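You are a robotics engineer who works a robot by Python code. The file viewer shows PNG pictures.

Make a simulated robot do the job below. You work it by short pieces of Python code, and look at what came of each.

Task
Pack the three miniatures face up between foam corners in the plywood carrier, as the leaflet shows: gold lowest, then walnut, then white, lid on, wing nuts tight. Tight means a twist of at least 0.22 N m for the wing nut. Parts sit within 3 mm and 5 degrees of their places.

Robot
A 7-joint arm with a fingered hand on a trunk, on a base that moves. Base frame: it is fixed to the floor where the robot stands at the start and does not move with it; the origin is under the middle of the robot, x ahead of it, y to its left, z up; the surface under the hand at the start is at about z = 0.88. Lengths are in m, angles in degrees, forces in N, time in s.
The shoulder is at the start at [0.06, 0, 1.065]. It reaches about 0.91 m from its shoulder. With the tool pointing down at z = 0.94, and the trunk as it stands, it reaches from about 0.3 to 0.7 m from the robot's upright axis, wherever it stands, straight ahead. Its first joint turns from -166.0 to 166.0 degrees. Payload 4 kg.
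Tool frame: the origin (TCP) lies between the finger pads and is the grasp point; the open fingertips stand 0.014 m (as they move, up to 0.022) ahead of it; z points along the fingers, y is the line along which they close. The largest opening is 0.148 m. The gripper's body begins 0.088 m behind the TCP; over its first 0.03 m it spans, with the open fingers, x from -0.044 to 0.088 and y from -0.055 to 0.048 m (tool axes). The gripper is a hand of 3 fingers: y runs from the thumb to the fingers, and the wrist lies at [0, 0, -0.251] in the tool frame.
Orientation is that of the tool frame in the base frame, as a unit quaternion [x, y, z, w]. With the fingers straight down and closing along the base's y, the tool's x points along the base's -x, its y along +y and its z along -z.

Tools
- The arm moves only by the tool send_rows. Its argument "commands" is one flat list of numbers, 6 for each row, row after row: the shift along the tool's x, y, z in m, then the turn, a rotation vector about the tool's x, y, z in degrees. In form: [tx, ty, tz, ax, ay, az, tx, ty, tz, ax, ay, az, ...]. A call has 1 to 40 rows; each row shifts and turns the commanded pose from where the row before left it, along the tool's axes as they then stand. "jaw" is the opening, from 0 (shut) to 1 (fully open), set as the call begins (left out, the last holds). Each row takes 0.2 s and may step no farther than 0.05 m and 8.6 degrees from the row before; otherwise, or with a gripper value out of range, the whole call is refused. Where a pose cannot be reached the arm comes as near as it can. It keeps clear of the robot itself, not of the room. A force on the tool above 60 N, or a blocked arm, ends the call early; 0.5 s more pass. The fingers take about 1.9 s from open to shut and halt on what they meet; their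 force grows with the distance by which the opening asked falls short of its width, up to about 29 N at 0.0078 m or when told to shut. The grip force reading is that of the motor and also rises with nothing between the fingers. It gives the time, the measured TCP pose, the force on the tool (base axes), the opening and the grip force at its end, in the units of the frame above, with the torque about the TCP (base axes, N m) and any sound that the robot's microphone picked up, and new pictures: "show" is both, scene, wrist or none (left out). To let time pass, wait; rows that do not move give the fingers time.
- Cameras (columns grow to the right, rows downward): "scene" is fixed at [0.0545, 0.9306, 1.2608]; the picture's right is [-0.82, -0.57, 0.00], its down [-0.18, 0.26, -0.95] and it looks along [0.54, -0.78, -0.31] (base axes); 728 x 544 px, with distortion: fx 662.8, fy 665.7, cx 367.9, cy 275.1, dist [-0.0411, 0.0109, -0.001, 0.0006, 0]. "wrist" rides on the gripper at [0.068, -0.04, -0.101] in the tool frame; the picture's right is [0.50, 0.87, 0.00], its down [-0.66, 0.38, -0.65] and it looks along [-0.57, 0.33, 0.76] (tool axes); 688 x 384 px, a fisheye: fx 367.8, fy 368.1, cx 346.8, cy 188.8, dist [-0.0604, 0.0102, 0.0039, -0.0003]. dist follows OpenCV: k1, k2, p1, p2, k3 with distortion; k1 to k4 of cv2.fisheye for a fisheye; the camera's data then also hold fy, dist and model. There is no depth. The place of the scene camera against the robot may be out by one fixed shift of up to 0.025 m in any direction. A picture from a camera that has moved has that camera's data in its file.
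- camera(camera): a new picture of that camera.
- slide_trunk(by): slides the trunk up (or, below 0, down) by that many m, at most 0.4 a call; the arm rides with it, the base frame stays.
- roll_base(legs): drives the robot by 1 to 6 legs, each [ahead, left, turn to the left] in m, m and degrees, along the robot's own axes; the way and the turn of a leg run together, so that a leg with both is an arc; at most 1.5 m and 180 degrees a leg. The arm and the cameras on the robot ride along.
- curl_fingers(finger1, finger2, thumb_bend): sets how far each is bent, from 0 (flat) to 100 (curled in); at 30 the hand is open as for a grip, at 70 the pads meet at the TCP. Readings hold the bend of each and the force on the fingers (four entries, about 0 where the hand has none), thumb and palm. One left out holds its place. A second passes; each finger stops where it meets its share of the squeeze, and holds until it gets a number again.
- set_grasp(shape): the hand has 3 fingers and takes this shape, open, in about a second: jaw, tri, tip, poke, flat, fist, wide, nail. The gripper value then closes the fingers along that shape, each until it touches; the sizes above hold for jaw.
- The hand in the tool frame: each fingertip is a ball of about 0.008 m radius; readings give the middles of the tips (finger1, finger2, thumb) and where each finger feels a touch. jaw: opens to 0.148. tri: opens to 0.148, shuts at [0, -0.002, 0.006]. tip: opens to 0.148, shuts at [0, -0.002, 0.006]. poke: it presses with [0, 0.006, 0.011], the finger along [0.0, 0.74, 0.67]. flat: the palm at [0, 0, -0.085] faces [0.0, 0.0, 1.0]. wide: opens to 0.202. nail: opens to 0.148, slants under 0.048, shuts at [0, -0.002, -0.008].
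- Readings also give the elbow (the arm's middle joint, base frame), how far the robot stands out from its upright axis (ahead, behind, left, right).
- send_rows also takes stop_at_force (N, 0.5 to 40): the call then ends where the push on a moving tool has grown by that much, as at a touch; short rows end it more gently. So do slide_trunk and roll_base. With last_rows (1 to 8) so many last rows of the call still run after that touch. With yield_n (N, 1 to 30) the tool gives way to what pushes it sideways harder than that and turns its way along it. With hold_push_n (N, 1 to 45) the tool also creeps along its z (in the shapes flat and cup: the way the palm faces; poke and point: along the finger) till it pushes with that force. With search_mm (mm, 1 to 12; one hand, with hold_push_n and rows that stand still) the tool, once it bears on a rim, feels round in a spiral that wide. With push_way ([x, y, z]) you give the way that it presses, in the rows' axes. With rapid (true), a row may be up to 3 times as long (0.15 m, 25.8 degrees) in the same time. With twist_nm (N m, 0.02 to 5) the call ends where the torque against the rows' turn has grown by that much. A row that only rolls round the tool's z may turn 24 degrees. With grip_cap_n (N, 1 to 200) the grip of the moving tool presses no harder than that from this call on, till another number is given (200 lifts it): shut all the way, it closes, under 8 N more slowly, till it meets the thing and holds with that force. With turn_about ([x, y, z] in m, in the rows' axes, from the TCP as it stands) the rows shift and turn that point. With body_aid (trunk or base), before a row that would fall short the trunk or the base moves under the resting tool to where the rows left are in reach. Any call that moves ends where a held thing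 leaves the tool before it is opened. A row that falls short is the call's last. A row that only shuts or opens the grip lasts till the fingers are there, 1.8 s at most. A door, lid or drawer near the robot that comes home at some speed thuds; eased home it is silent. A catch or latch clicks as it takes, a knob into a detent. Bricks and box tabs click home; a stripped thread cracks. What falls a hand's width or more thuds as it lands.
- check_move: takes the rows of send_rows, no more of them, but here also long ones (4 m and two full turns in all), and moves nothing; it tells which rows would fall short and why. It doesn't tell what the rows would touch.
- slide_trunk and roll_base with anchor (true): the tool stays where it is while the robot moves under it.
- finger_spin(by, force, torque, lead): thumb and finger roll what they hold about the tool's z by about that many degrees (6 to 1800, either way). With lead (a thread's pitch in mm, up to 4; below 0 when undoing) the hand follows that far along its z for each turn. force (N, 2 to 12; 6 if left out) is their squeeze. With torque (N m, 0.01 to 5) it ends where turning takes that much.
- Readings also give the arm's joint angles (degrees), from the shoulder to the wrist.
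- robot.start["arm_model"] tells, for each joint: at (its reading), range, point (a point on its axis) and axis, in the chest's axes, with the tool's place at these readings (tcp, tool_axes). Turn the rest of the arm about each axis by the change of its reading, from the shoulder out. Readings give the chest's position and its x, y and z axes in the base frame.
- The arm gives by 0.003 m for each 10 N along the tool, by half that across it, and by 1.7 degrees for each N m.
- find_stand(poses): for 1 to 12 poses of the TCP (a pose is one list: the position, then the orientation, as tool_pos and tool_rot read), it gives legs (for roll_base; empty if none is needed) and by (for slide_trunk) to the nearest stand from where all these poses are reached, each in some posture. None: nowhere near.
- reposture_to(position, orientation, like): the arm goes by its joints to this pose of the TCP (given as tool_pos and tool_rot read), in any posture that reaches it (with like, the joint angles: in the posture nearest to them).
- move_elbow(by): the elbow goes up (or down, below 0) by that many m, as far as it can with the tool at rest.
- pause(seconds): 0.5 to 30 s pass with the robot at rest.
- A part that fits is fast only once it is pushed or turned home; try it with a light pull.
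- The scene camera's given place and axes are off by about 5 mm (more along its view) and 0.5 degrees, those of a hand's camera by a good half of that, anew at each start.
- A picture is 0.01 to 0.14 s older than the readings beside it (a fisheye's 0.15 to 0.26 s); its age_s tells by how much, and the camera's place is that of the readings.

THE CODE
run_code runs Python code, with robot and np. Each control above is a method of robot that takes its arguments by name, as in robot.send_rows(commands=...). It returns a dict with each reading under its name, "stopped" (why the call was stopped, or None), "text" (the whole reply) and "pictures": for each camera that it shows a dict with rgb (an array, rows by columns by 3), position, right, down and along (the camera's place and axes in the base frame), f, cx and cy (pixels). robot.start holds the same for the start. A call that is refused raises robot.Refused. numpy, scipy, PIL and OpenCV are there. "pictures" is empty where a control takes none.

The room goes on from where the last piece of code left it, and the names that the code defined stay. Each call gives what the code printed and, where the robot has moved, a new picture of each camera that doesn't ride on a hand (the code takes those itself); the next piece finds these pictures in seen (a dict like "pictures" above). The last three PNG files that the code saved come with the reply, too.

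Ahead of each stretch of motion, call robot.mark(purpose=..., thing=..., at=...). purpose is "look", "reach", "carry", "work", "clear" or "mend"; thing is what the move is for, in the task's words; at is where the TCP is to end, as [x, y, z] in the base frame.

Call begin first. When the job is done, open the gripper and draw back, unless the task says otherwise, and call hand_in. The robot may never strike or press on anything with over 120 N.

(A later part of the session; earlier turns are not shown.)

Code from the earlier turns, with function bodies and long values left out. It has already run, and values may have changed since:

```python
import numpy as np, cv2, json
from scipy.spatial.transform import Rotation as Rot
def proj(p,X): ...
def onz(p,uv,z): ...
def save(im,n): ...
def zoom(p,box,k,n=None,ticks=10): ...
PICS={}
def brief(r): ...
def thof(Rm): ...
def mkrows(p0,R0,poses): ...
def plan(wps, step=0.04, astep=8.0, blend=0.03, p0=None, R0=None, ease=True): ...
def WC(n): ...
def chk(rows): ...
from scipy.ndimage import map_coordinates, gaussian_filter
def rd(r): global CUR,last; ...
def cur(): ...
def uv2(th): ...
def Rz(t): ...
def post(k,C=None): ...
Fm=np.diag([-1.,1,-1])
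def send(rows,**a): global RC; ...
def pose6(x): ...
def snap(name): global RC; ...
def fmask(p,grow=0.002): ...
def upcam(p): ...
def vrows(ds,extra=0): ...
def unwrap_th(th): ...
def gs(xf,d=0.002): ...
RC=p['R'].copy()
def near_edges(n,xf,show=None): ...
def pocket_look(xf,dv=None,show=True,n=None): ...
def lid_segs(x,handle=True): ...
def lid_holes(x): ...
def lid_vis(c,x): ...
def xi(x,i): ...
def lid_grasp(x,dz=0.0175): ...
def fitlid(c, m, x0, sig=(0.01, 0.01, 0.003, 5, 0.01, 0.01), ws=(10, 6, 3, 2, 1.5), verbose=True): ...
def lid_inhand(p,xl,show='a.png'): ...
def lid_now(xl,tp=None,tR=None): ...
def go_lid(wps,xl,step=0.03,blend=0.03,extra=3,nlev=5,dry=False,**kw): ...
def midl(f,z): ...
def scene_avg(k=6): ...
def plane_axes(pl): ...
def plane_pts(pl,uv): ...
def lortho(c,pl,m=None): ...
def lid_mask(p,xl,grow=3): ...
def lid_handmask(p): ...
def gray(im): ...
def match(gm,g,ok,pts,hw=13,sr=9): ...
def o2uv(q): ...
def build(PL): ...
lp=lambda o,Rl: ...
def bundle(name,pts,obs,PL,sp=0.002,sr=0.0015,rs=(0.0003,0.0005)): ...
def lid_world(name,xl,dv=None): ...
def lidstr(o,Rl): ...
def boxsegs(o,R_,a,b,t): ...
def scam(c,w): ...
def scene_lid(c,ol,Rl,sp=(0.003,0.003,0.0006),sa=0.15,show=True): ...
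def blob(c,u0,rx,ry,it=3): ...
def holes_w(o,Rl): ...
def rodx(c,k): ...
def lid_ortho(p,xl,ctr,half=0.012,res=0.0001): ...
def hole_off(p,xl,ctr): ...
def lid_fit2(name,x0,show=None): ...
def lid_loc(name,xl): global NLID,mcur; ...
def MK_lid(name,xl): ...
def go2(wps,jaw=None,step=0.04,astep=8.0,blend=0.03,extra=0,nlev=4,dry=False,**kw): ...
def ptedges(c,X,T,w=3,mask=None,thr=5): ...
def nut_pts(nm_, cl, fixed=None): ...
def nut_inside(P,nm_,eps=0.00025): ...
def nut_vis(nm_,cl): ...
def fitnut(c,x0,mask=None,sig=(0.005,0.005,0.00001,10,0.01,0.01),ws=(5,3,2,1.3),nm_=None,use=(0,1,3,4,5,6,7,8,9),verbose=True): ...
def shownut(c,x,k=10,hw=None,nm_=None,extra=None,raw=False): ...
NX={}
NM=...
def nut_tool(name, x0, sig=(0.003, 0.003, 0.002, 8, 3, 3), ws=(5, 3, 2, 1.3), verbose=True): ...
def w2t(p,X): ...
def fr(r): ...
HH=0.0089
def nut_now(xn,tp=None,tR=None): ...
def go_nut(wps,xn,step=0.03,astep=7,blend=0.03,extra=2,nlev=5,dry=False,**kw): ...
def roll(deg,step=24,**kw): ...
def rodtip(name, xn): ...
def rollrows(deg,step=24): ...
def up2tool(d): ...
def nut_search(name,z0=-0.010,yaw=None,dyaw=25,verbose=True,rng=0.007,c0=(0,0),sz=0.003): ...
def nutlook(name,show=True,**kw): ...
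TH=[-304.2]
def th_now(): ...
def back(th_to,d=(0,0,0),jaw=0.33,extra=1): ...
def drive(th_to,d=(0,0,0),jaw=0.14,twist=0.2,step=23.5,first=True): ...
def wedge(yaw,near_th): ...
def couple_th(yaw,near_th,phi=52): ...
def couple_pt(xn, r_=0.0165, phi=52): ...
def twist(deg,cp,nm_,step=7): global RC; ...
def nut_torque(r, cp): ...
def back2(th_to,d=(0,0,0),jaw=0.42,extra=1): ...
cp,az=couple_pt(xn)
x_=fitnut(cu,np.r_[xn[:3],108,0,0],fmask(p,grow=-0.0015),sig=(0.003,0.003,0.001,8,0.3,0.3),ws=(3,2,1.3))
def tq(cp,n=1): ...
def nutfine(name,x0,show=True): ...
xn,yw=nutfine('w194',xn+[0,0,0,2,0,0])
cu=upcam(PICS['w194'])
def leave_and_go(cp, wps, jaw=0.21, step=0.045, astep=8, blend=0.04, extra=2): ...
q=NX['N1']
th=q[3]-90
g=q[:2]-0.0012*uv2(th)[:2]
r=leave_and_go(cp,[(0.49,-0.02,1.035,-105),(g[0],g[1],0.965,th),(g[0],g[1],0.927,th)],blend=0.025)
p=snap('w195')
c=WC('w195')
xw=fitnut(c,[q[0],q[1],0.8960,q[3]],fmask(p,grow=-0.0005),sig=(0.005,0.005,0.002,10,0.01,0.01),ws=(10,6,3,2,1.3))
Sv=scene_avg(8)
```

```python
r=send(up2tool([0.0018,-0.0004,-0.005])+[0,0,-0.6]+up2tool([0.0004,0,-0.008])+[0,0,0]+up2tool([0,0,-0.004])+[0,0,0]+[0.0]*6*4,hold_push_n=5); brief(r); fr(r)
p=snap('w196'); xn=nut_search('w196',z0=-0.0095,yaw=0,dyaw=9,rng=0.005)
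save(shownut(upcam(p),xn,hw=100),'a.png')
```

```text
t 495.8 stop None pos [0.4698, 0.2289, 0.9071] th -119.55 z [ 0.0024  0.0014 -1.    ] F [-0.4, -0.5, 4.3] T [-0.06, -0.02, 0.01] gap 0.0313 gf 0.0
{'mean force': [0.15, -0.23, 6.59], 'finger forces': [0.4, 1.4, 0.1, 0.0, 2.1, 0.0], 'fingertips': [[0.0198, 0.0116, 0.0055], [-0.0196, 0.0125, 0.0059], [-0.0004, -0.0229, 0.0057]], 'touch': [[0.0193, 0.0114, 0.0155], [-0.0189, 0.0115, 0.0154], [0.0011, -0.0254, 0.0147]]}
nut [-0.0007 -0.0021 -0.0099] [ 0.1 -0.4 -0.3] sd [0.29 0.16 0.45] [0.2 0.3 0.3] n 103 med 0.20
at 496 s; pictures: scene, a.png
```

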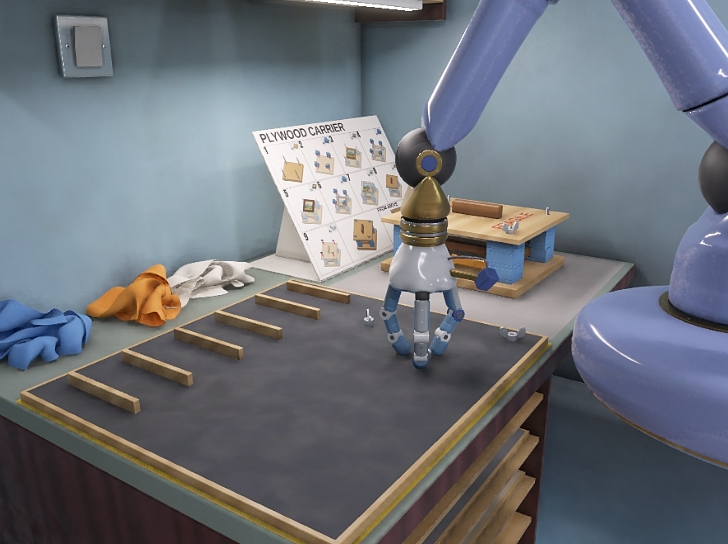

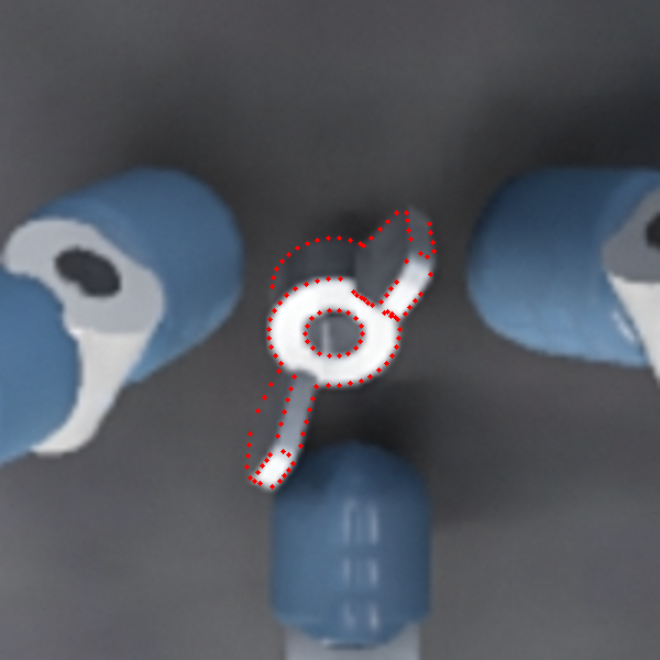

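```python
r=send([0]*6*7,jaw=0.0,grip_cap_n=4,hold_push_n=4); brief(r); fr(r)
def nut_held(name,x0,show=True,sz=0.0007):
    p=snap(name); cu=upcam(p); x_=fitnut(cu,x0,fmask(p,grow=-0.0012),sig=(0.003,0.003,sz,8,8,8),ws=(5,3,2,1.3))
    if show: save(np.hstack([shownut(cu,x_,hw=80),shownut(cu,x_,hw=80,raw=True)]),'a.png')
    return x_
xn=nut_held('w197',np.r_[-0.001,-0.001,-0.0098,0,0,0])
```

```text
t 497.5 stop None pos [0.4689, 0.2298, 0.9076] th -119.55 z [ 0.0024  0.0014 -1.    ] F [-1.6, 0.2, 1.9] T [-0.03, -0.01, -0.03] gap 0.0095 gf 3.6
{'mean force': [0.79, -1.11, 4.48], 'finger forces': [4.6, 2.9, 0.1, 0.0, 6.4, 0.1], 'fingertips': [[0.0113, 0.0077, 0.0061], [-0.0103, 0.0063, 0.0065], [-0.0001, -0.0137, 0.0073]], 'touch': [[0.0089, 0.0037, 0.0061], [-0.0061, 0.0018, 0.0067], [0.0008, -0.0096, 0.009]]}
nut [-0.0012  0.0007 -0.0096] [-6.1  0.7 -2.6] sd [0.39 0.22 0.59] [0.4 0.6 1.2] n 43 med 0.18
at 498 s; pictures: scene, a.png
```

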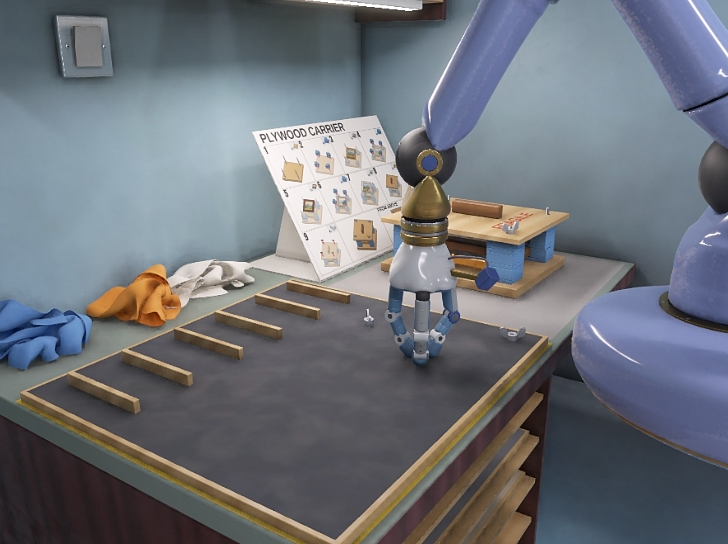

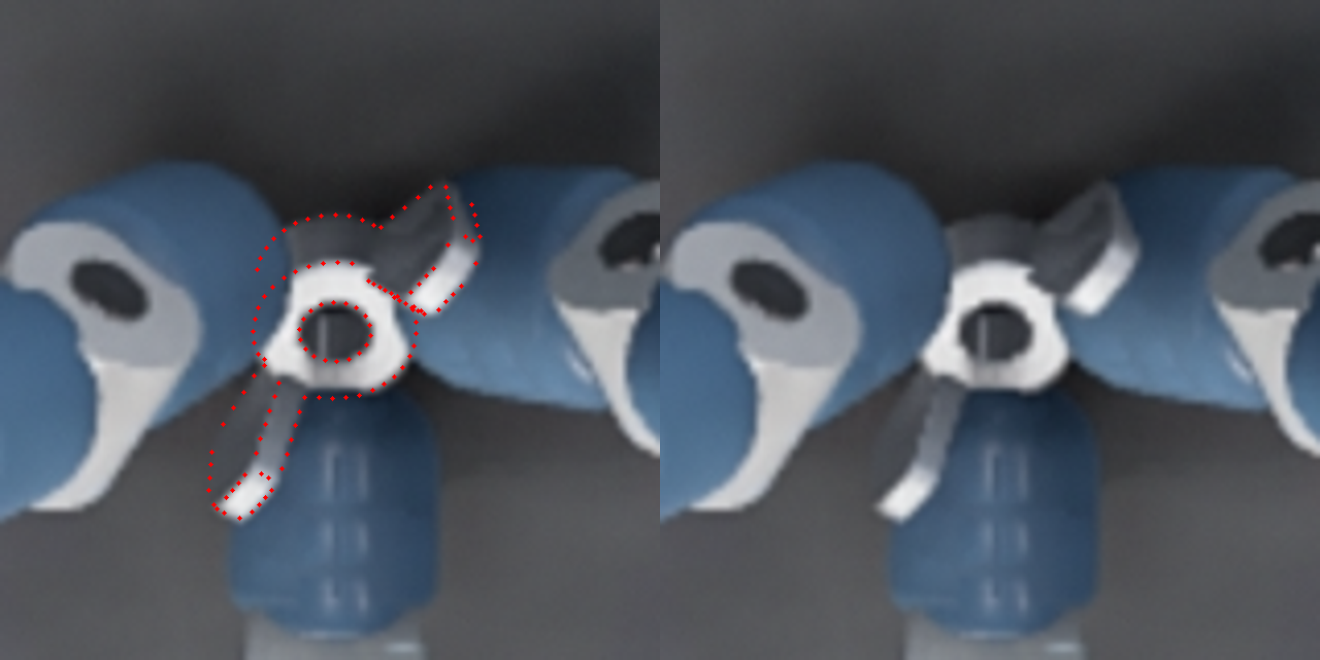

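```python
xn0=xn.copy(); P=post('FL'); robot.mark(purpose='carry',thing='wing nut',at=[P[0],P[1],1.005])
r=go2([(0.470,0.229,0.922,-119),(0.555,0.115,0.926,-88)],step=0.035,blend=0.012,extra=1,grip_cap_n=3); fr(r)
xn=nut_held('w198',xn0)
```

```text
orientation resync
t 499.1 stop stopped in row 6: the held thing left the tool; the commanded pose is now the measured one pos [0.5414, 0.1368, 0.9257] th -94.13 z [ 0.0021  0.0039 -1.    ] F [0.2, 0.2, -0.4] T [0.01, -0.01, 0.02] gap 0.0 gf 1.6
{'mean force': None, 'finger forces': [0.0, 0.1, 0.1, 0.1, 0.1, 0.1], 'fingertips': [[0.0077, 0.0041, 0.0058], [-0.0066, 0.0035, 0.007], [0.0, -0.0074, 0.0062]], 'touch': None}
nut [-0.0026 -0.0003 -0.0097] [-6.   1.2 -1.5] sd [0.8  1.77 0.69] [6.5 6.8 6.5] n 4 med 0.09
at 499 s; pictures: scene, a.png
```

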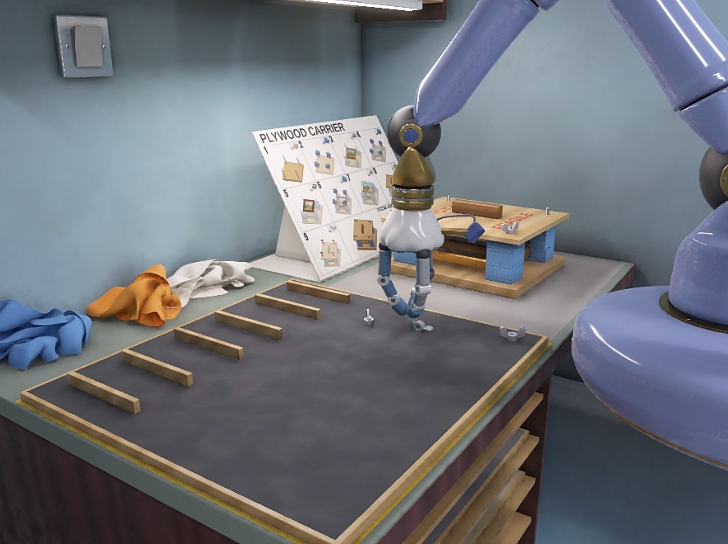

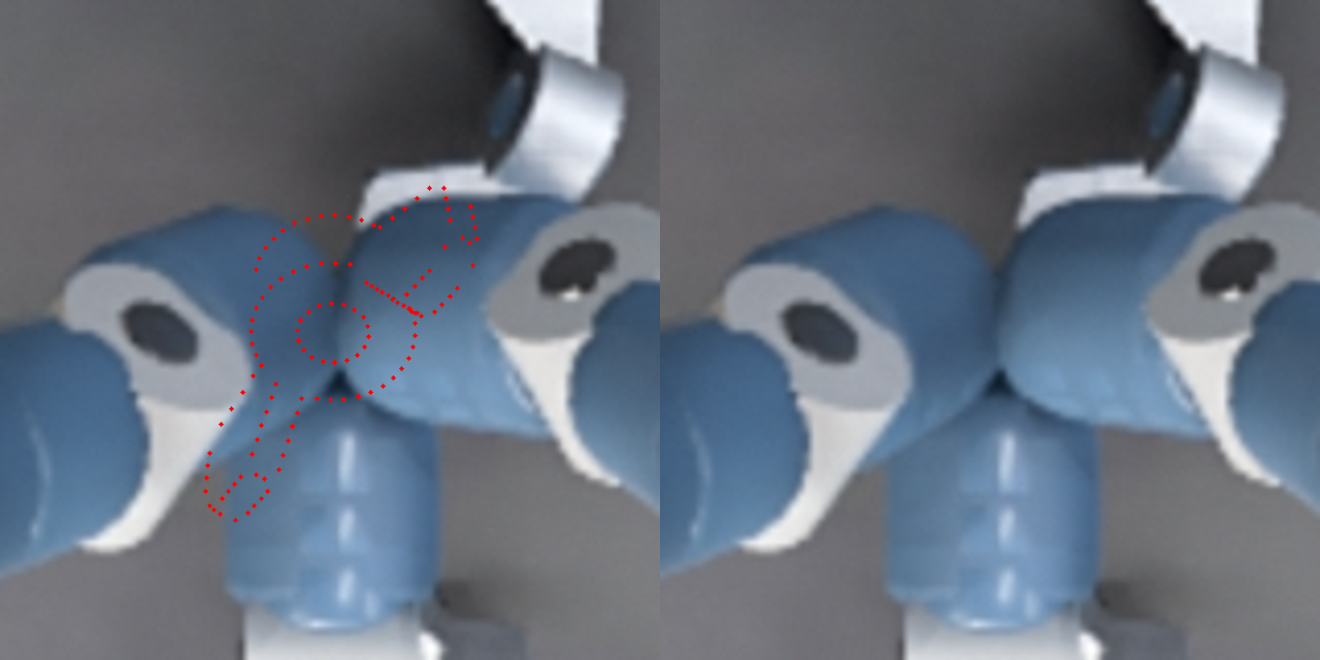

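```python
p=snap('w199'); save(cv2.resize(p['rgb'],None,fx=2,fy=2,interpolation=cv2.INTER_CUBIC),'c.png'); zoom(p,(320,30,460,170),7,'a.png')
Sv=scene_avg(12); zoom(Sv,(385,290,465,350),14,'b.png'); print(last['text'])
```

```text
time_s: 499.1
tool_pos: [0.5414, 0.1368, 0.9257]
tool_rot: [0.036, 0.999, 0.002, 0.001]
ft_force: [0.2, 0.2, -0.4]
wrist_torque: [0.01, -0.01, 0.02]
finger_gap: 0.0
gripper_force: 1.6
shape: jaw
bend: [69.0, 69.0, 70.0]
finger forces: [0.0, 0.1, 0.1, 0.1, 0.1, 0.1]
fingertips: [[0.0077, 0.0041, 0.0058], [-0.0066, 0.0035, 0.007], [0.0, -0.0074, 0.0062]]
joint angles: [3.9, 31.5, 18.0, 114.8, -15.7, 35.8, -61.7]
elbow: [0.3391, 0.0536, 1.4155]
joints allow a turn about the tool's z of: [300.0, -150.0]
trunk travel left (down, up): [-0.584, 0.006]
robot x, y, heading: [0.0697, 0.0576, -0.3]
stands out: [0.525, 0.324, 0.329, 0.318]
chest position: [0.0719, 0.0588, 1.1479]
chest axes: [[1.0, -0.0017, 0.0001], [0.0017, 1.0, -0.0002], [-0.0001, 0.0002, 1.0]]
stopped in row 6: the held thing left the tool; the commanded pose is now the measured one
at 499 s; pictures: c.png, a.png, b.png
```

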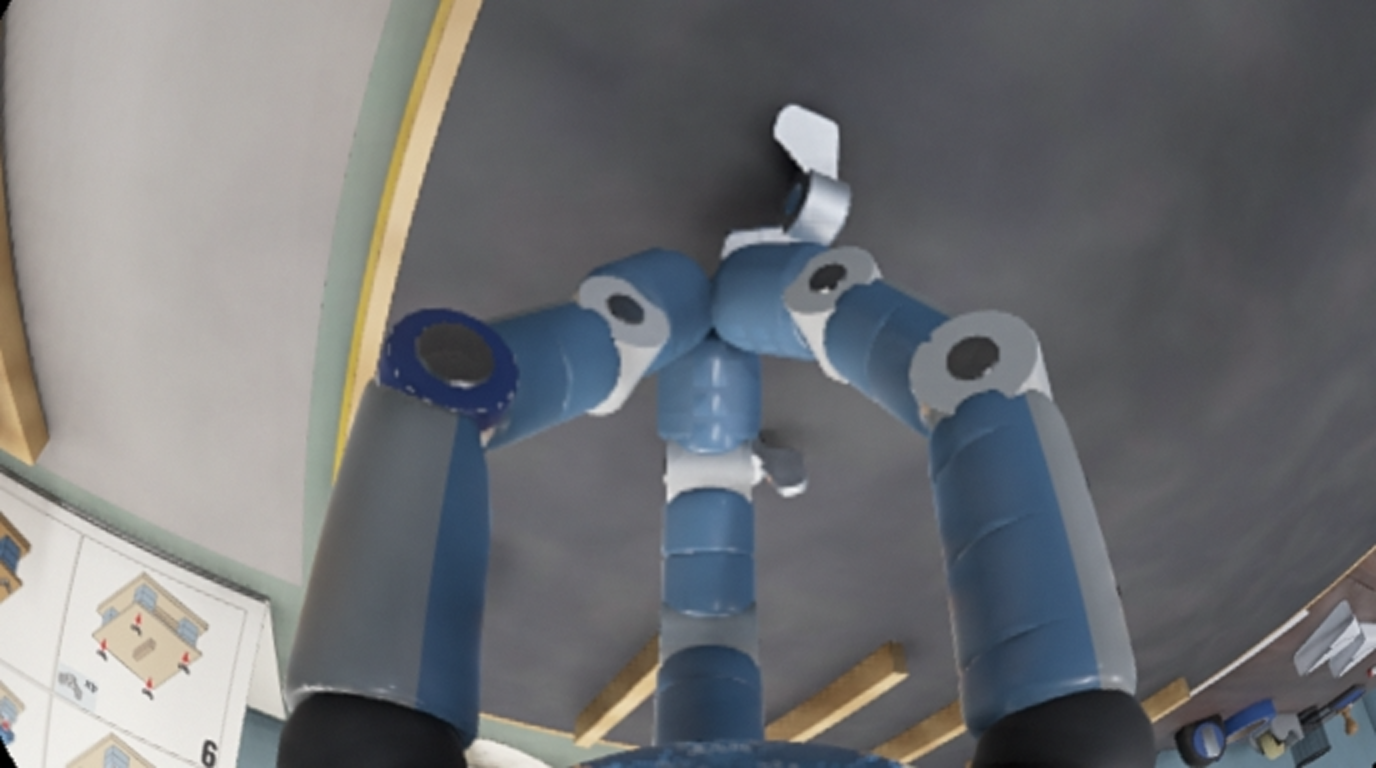

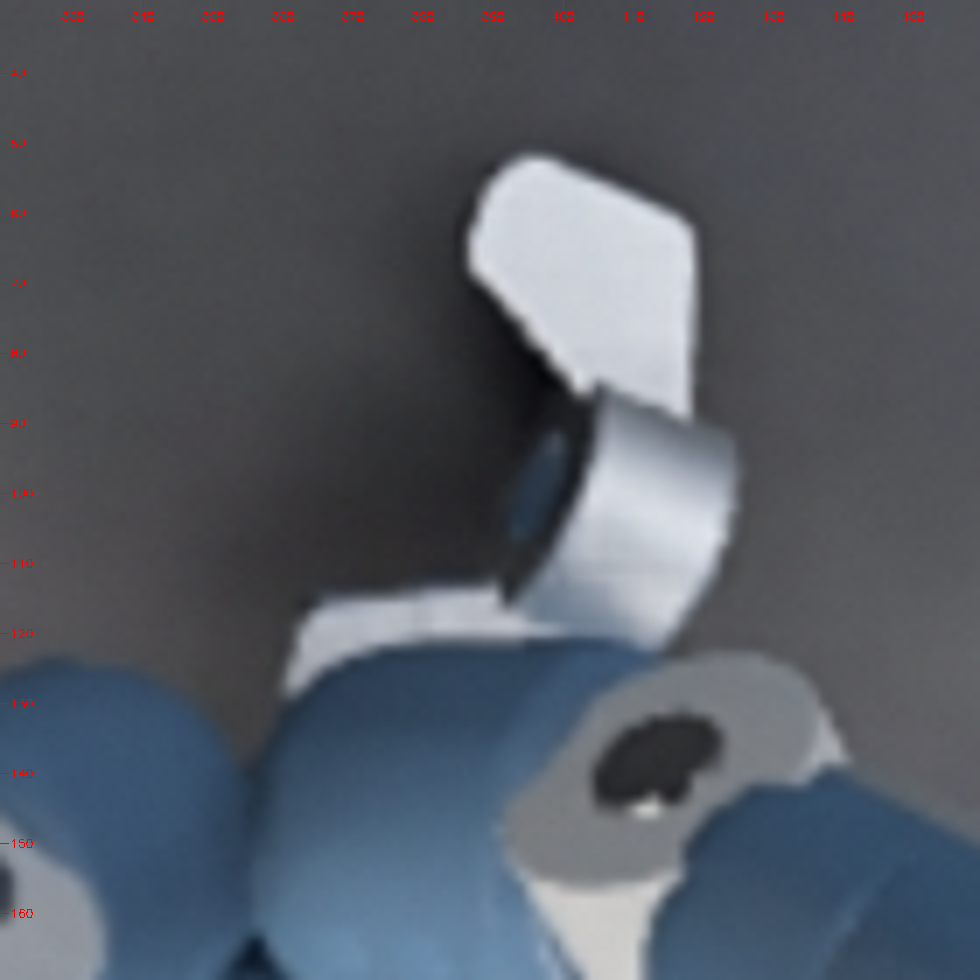

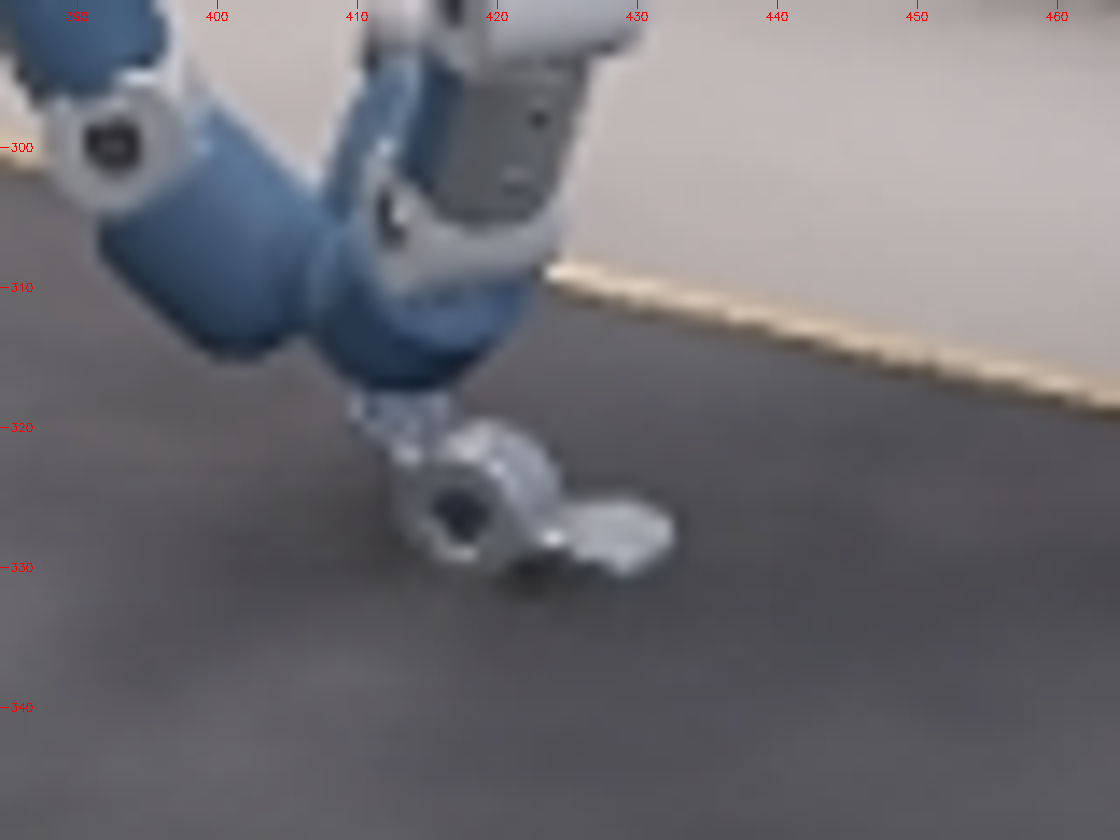

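```python
from scipy.optimize import minimize
def R2x(Rn):
    z=Rn[:,2]; ax=np.cross([0,0,1.],z); s=np.linalg.norm(ax); rv=ax/s*np.arctan2(s,z[2]); Y=Rot.from_rotvec(rv).as_matrix().T@Rn
    return np.degrees([np.arctan2(Y[1,0],Y[0,0]),rv[0],rv[1]])
p=PICS['w199']; c=WC('w199'); m=fmask(p,grow=0.0005)
P0=np.ravel(onz(c,np.array([396.5,99.]),0.895)); print(P0)
for az in(-88,):
  for rl in(19,-19):
    z=uv2(az); x_=np.cross([0,0,1.],z); y_=np.cross(z,x_); Rn=np.c_[x_,y_,z]@Rz(rl)
    xs=fitnut(c,np.r_[P0,R2x(Rn)],m,sig=(0.004,0.004,0.0015,10,10,10),ws=(3.9,3.9,3,2,1.3),use=(0,1,2,3,4,5,6,7,8,9)); print(rl,pose6(xs).round(2))
    if rl==19: xa=xs
    else: xb=xs
save(np.vstack([np.hstack([shownut(c,xa),shownut(c,xb)]),np.hstack([shownut(Sv,xa),shownut(Sv,xb)])]),'a.png')
```

```text
[0.51955952 0.14523033 0.895     ]
nut [0.5195 0.1455 0.8956] [22.1 93.9  7.9] sd [0.15 0.14 0.38] [1.6 0.6 0.6] n 115 med 0.44
19 [[ 0.95 -0.29  0.08]
 [ 0.06 -0.1  -0.99]
 [ 0.3   0.95 -0.07]]
nut [0.5194 0.1453 0.8953] [16.6 90.5  7.7] sd [0.15 0.15 0.39] [1.2 0.6 0.6] n 109 med 0.28
-19 [[ 0.98 -0.2   0.09]
 [ 0.08 -0.03 -1.  ]
 [ 0.2   0.98 -0.01]]
at 499 s; pictures: a.png
```

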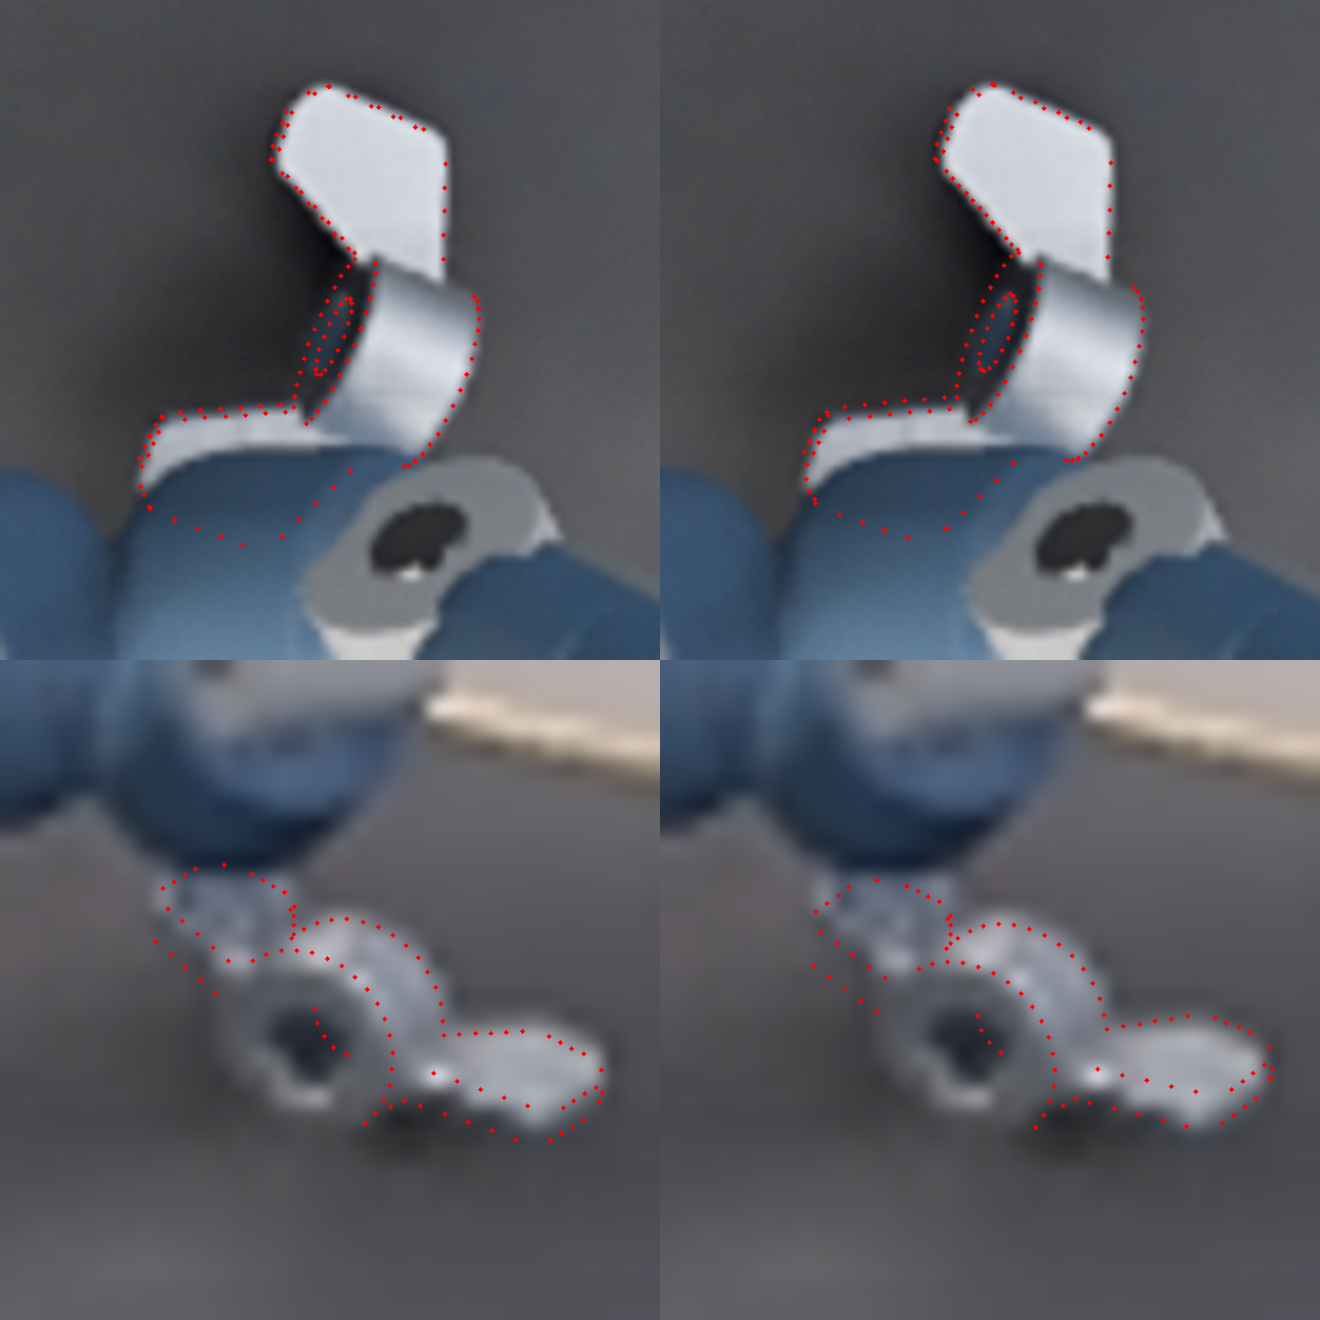

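```python
xs=(xa+xb)/2; Rn=pose6(xs); azn=np.degrees(np.arctan2(Rn[1,2],Rn[0,2])); uu=uv2(azn+180); B=xs[:3]+uu*HH; print(azn,B)
th=azn-90; rT=0.026; g=B[:2]-0.0015*uu[:2]-(rT+0.0005)*uv2(th)[:2]; print(g,th)
robot.mark(purpose='mend',thing='wing nut',at=[g[0],g[1],0.920])
r=go2([(0.543,0.146,0.934,-130),(g[0],g[1],0.933,th+6),(g[0],g[1],0.9265,th)],jaw=0.24,step=0.008,astep=8.3,blend=0.004,extra=2); fr(r)
p=snap('w200'); c=WC('w200')
xs2=fitnut(c,xs,fmask(p,grow=0.0005),sig=(0.004,0.004,0.002,5,3,3),ws=(8,3.9,3,2,1.3),use=(0,1,2,3,4,5,6,7,8,9))
B2=xs2[:3]-pose6(xs2)[:,2]*HH; print('rim centre in hand',w2t(p,B2),'thumb',Fm@np.array(last['fingertips'][2]))
Sv=scene_avg(8); save(np.hstack([shownut(c,xs2,hw=100),shownut(Sv,xs2,hw=30)]),'a.png')
```

```text
-85.1450562978269 [0.51869504 0.15424643 0.89542497]
[0.54522691 0.1549946 ] -175.1450562978269
t 501.9 stop None pos [0.5453, 0.155, 0.927] th -175.06 z [-5.7e-03 -2.0e-04 -1.0e+00] F [0.5, -0.2, -0.9] T [0.0, -0.01, -0.03] gap 0.0354 gf 0.1
{'mean force': [-0.2, -0.2, 0.02], 'finger forces': [0.1, 0.0, 0.1, 0.1, 0.0, 0.1], 'fingertips': [[0.0215, 0.013, 0.0059], [-0.0217, 0.0134, 0.006], [-0.0001, -0.0267, 0.0064]], 'touch': None}
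nut [0.5211 0.1432 0.8972] [21.3 89.   5.2] sd [0.25 0.49 0.86] [2.1 1.7 1.1] n 25 med 0.22
rim centre in hand [ 0.00147923 -0.02465625 -0.03003094] thumb [ 0.0001 -0.0267 -0.0064]
at 502 s; pictures: scene, a.png
```

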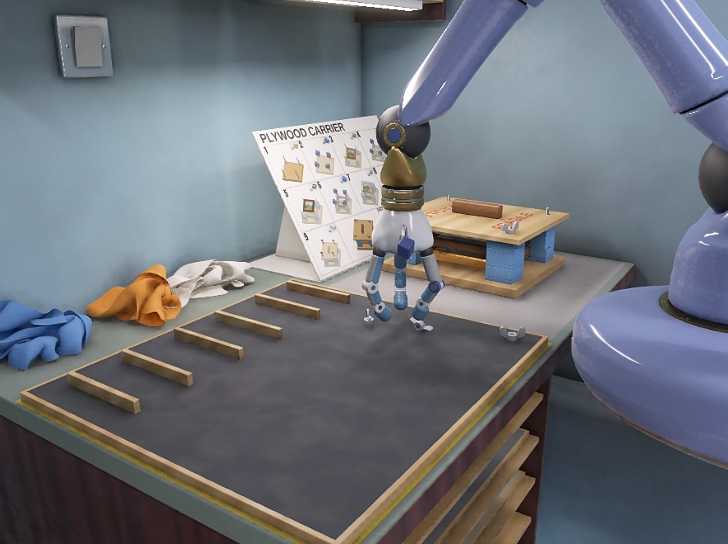

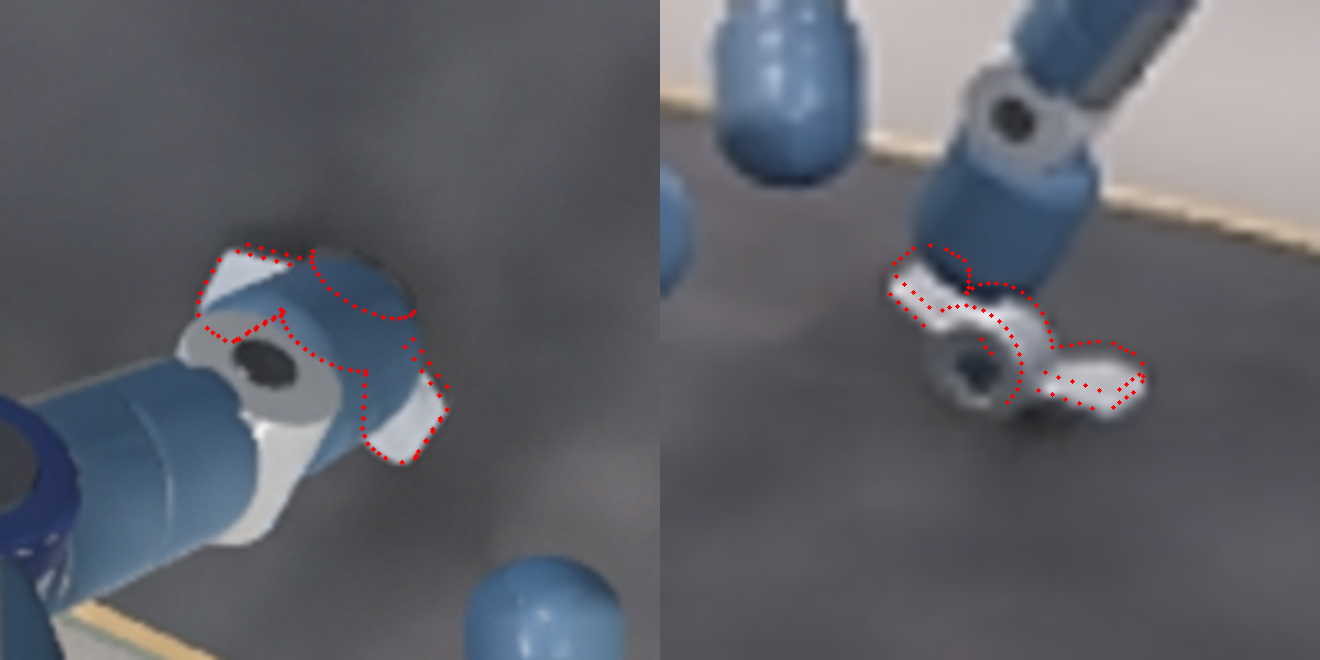

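```python
r=send(up2tool([0.0026,0.0014,-0.002])+[0,0,0]+up2tool([0,0,-0.0025])+[0,0,0]+up2tool([0,0,-0.002])+[0,0,0]+[0.0]*6*2); brief(r); fr(r)
p=snap('w201'); c=WC('w201')
xs3=fitnut(c,xs2,fmask(p,grow=0.0005),sig=(0.004,0.004,0.0015,5,5,5),ws=(8,3.9,3,2,1.3),use=(0,1,2,3,4,5,6,7,8,9))
B2=xs3[:3]-pose6(xs3)[:,2]*HH; print('rim centre in hand',w2t(p,B2),'thumb',Fm@np.array(last['fingertips'][2]))
Sv=scene_avg(8); save(np.hstack([shownut(c,xs3,hw=70),shownut(Sv,xs,hw=30,raw=True)]),'a.png')
```

```text
t 503.0 stop None pos [0.5469, 0.1533, 0.9196] th -174.97 z [-5.7e-03 -2.0e-04 -1.0e+00] F [0.0, 0.1, 1.3] T [-0.01, 0.03, 0.03] gap 0.0353 gf 0.0
{'mean force': [0.47, 0.32, 1.34], 'finger forces': [0.0, 0.1, 0.0, 0.1, 1.2, 0.1], 'fingertips': [[0.0215, 0.013, 0.0059], [-0.0217, 0.0134, 0.006], [0.0002, -0.0254, 0.0059]], 'touch': [None, None, [-0.005, -0.0271, 0.0146]]}
nut [0.5208 0.1426 0.8967] [21.2 87.9  5. ] sd [0.27 0.51 0.87] [2.  1.7 1. ] n 23 med 0.15
rim centre in hand [-0.00096548 -0.02658885 -0.02393574] thumb [-0.0002 -0.0254 -0.0059]
at 503 s; pictures: scene, a.png
```

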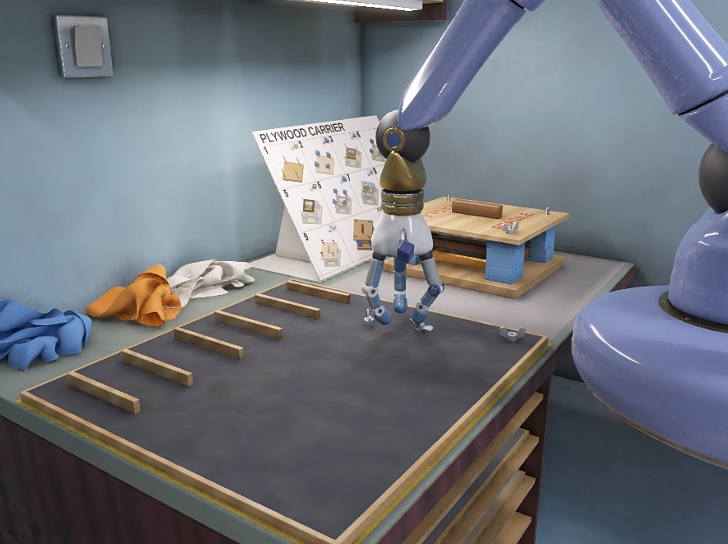

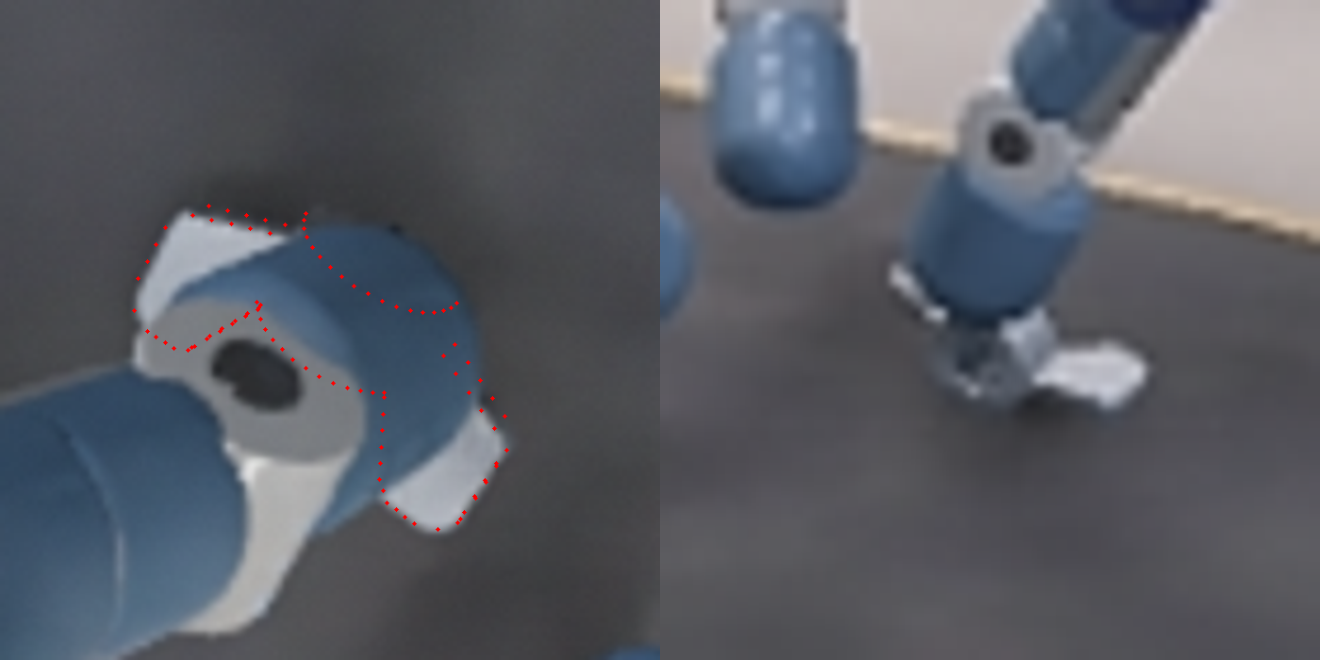

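```python
robot.mark(purpose='mend',thing='wing nut',at=[0.545,0.175,0.918])
r=send(vrows([uu*0.003+[0,0,-0.0003]]*4,extra=1)); brief(r); fr(r)
p=snap('w202'); c=WC('w202')
Sv=scene_avg(8); save(np.hstack([shownut(c,xs3,hw=70,raw=True),shownut(Sv,xs,hw=30,raw=True)]),'a.png')
```

```text
t 504.1 stop None pos [0.547, 0.1644, 0.919] th -174.97 z [-8.5e-03 -4.0e-04 -1.0e+00] F [0.1, 1.7, 2.2] T [-0.02, 0.05, -0.03] gap 0.036 gf 0.0
{'mean force': None, 'finger forces': [0.1, 0.0, 0.0, 0.0, 1.8, 0.0], 'fingertips': [[0.0215, 0.013, 0.0059], [-0.0217, 0.0134, 0.006], [0.0003, -0.026, 0.0063]], 'touch': [None, None, [-0.0049, -0.0279, 0.0151]]}
at 504 s; pictures: scene, a.png
```

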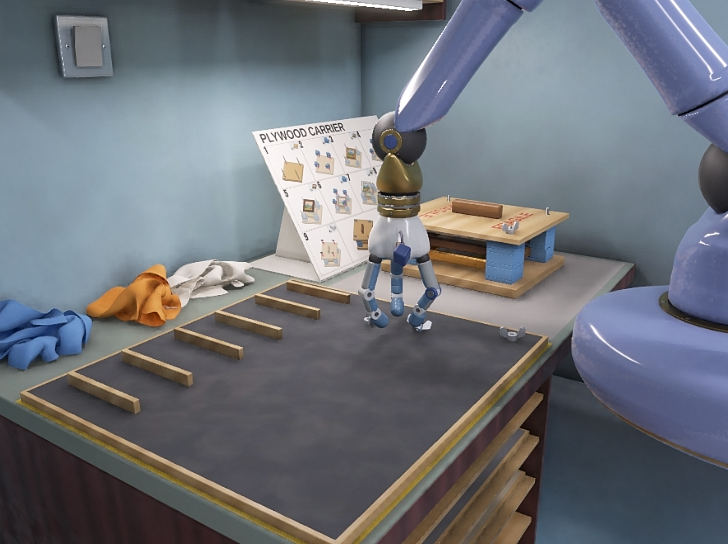

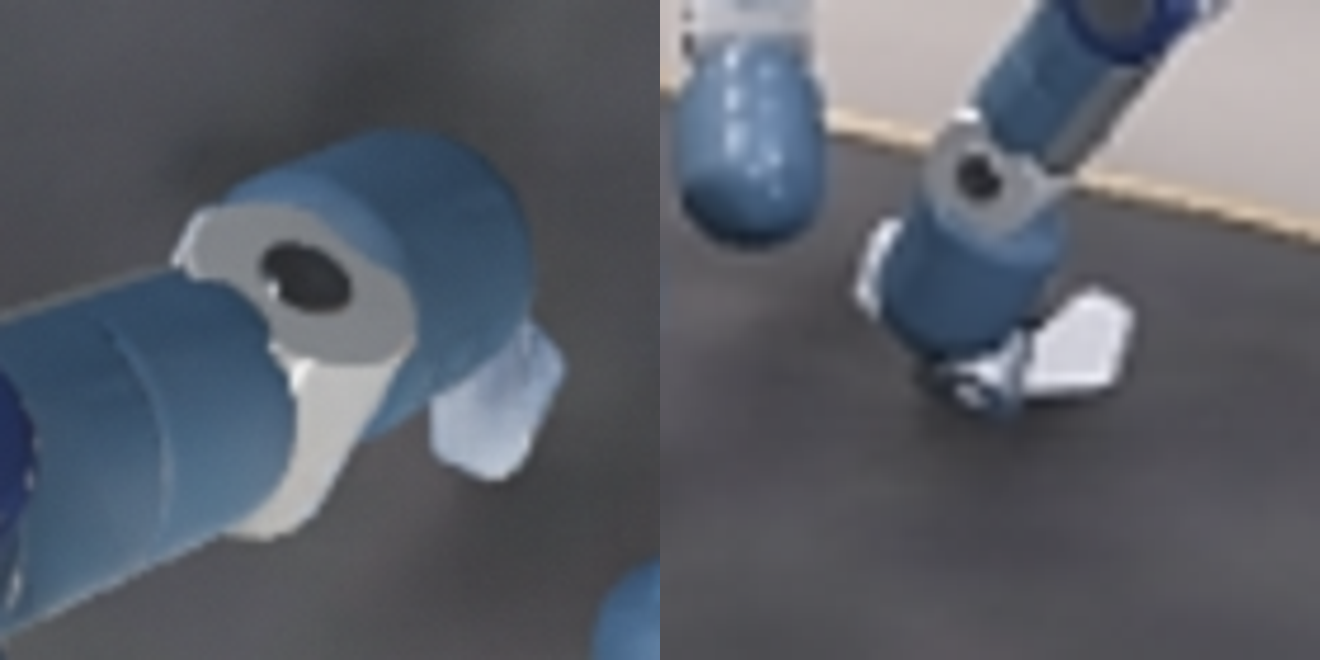

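```python
r=send(vrows([uu*0.0025+[0,0,-0.0005],uu*0.0025+[0,0,-0.001],uu*0.0025+[0,0,-0.001],uu*0.0025+[0,0,-0.001],uu*0.0025+[0,0,-0.0005]],extra=1)); brief(r); fr(r)
p=snap('w203'); c=WC('w203')
Sv=scene_avg(8); save(np.hstack([shownut(c,xs3,hw=70,raw=True),shownut(Sv,xs,hw=30,raw=True)]),'a.png')
```

```text
t 505.7 stop None pos [0.5449, 0.1781, 0.9152] th -174.89 z [-5.7e-03 -3.0e-04 -1.0e+00] F [-0.8, -1.0, 0.0] T [-0.01, 0.0, 0.01] gap 0.035 gf 0.1
{'mean force': None, 'finger forces': [0.1, 0.0, 0.0, 0.0, 0.0, 0.0], 'fingertips': [[0.0215, 0.013, 0.0059], [-0.0217, 0.0134, 0.006], [0.0003, -0.026, 0.0063]], 'touch': None}
at 506 s; pictures: scene, a.png
```

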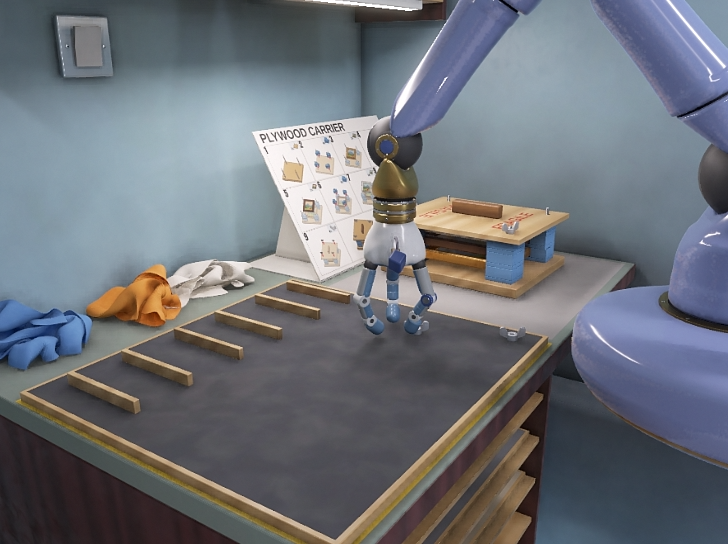

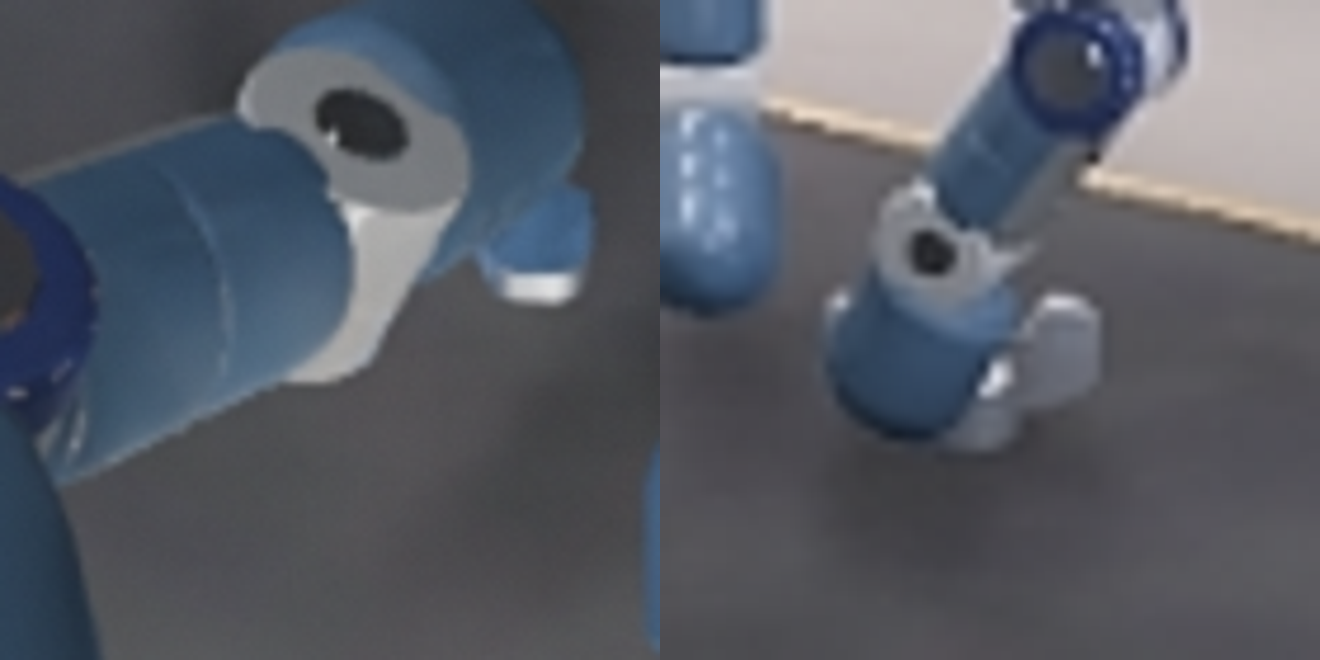

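```python
x0=np.r_[0.5195,0.160,0.8965,5,0,0]
xw=fitnut(WC('w203'),x0,fmask(PICS['w203'],grow=0.0005),sig=(0.004,0.004,0.0005,10,0.01,0.01),ws=(12,8,3.9,3,2))
xv=fitnut(Sv,x0,None,sig=(0.003,0.003,0.0005,6,0.01,0.01),ws=(2,1.5,1.2),use=(2,3,4,5,6,7))
save(np.hstack([shownut(WC('w203'),xw,hw=70),shownut(Sv,xv,hw=30)]),'b.png')
yw0=5.0; th=yw0-180; g=np.array([0.5195,0.160])-0.008*uv2(th)[:2]
robot.mark(purpose='reach',thing='wing nut',at=[g[0],g[1],0.910])
r=go2([(0.5449,0.180,0.932,th),(g[0],g[1],0.933,th)],jaw=0.42,step=0.012,blend=0.006,extra=2); fr(r)
xn,w,yw=nutlook('w204',z0=-0.036,c0=(0,-0.008),yaw=90,dyaw=30,rng=0.008)
```

```text
nut [0.5165 0.1607 0.8965] [18.3  0.  -0. ] sd [0.45 1.07 0.49] [4.3 0.  0. ] n 19 med 0.44
nut [0.5191 0.1579 0.8966] [22.6 -0.   0. ] sd [0.58 0.98 0.46] [2. 0. 0.] n 69 med 0.37
t 507.2 stop None pos [0.5296, 0.1606, 0.9314] th -174.89 z [-5.7e-03 -3.0e-04 -1.0e+00] F [-0.1, 0.6, -0.2] T [0.01, 0.01, -0.05] gap 0.0613 gf 0.0
{'mean force': [-0.58, 0.46, 0.03], 'finger forces': [0.0, 0.1, 0.1, 0.0, 0.1, 0.0], 'fingertips': [[0.0346, 0.0191, 0.006], [-0.0346, 0.0188, 0.0049], [0.0001, -0.0388, 0.0058]], 'touch': None}
nut [ 0.0026 -0.0079 -0.0356] [1.157e+02 0.000e+00 1.000e-01] sd [0.22 0.11 0.42] [0.3 0.4 0.3] n 106 med 0.15
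w204 world [0.5201 0.1576 0.8956] yaw 30.8 off [-7.9 -3.3] tip 0.3
at 507 s; pictures: scene, b.png, a.png
```

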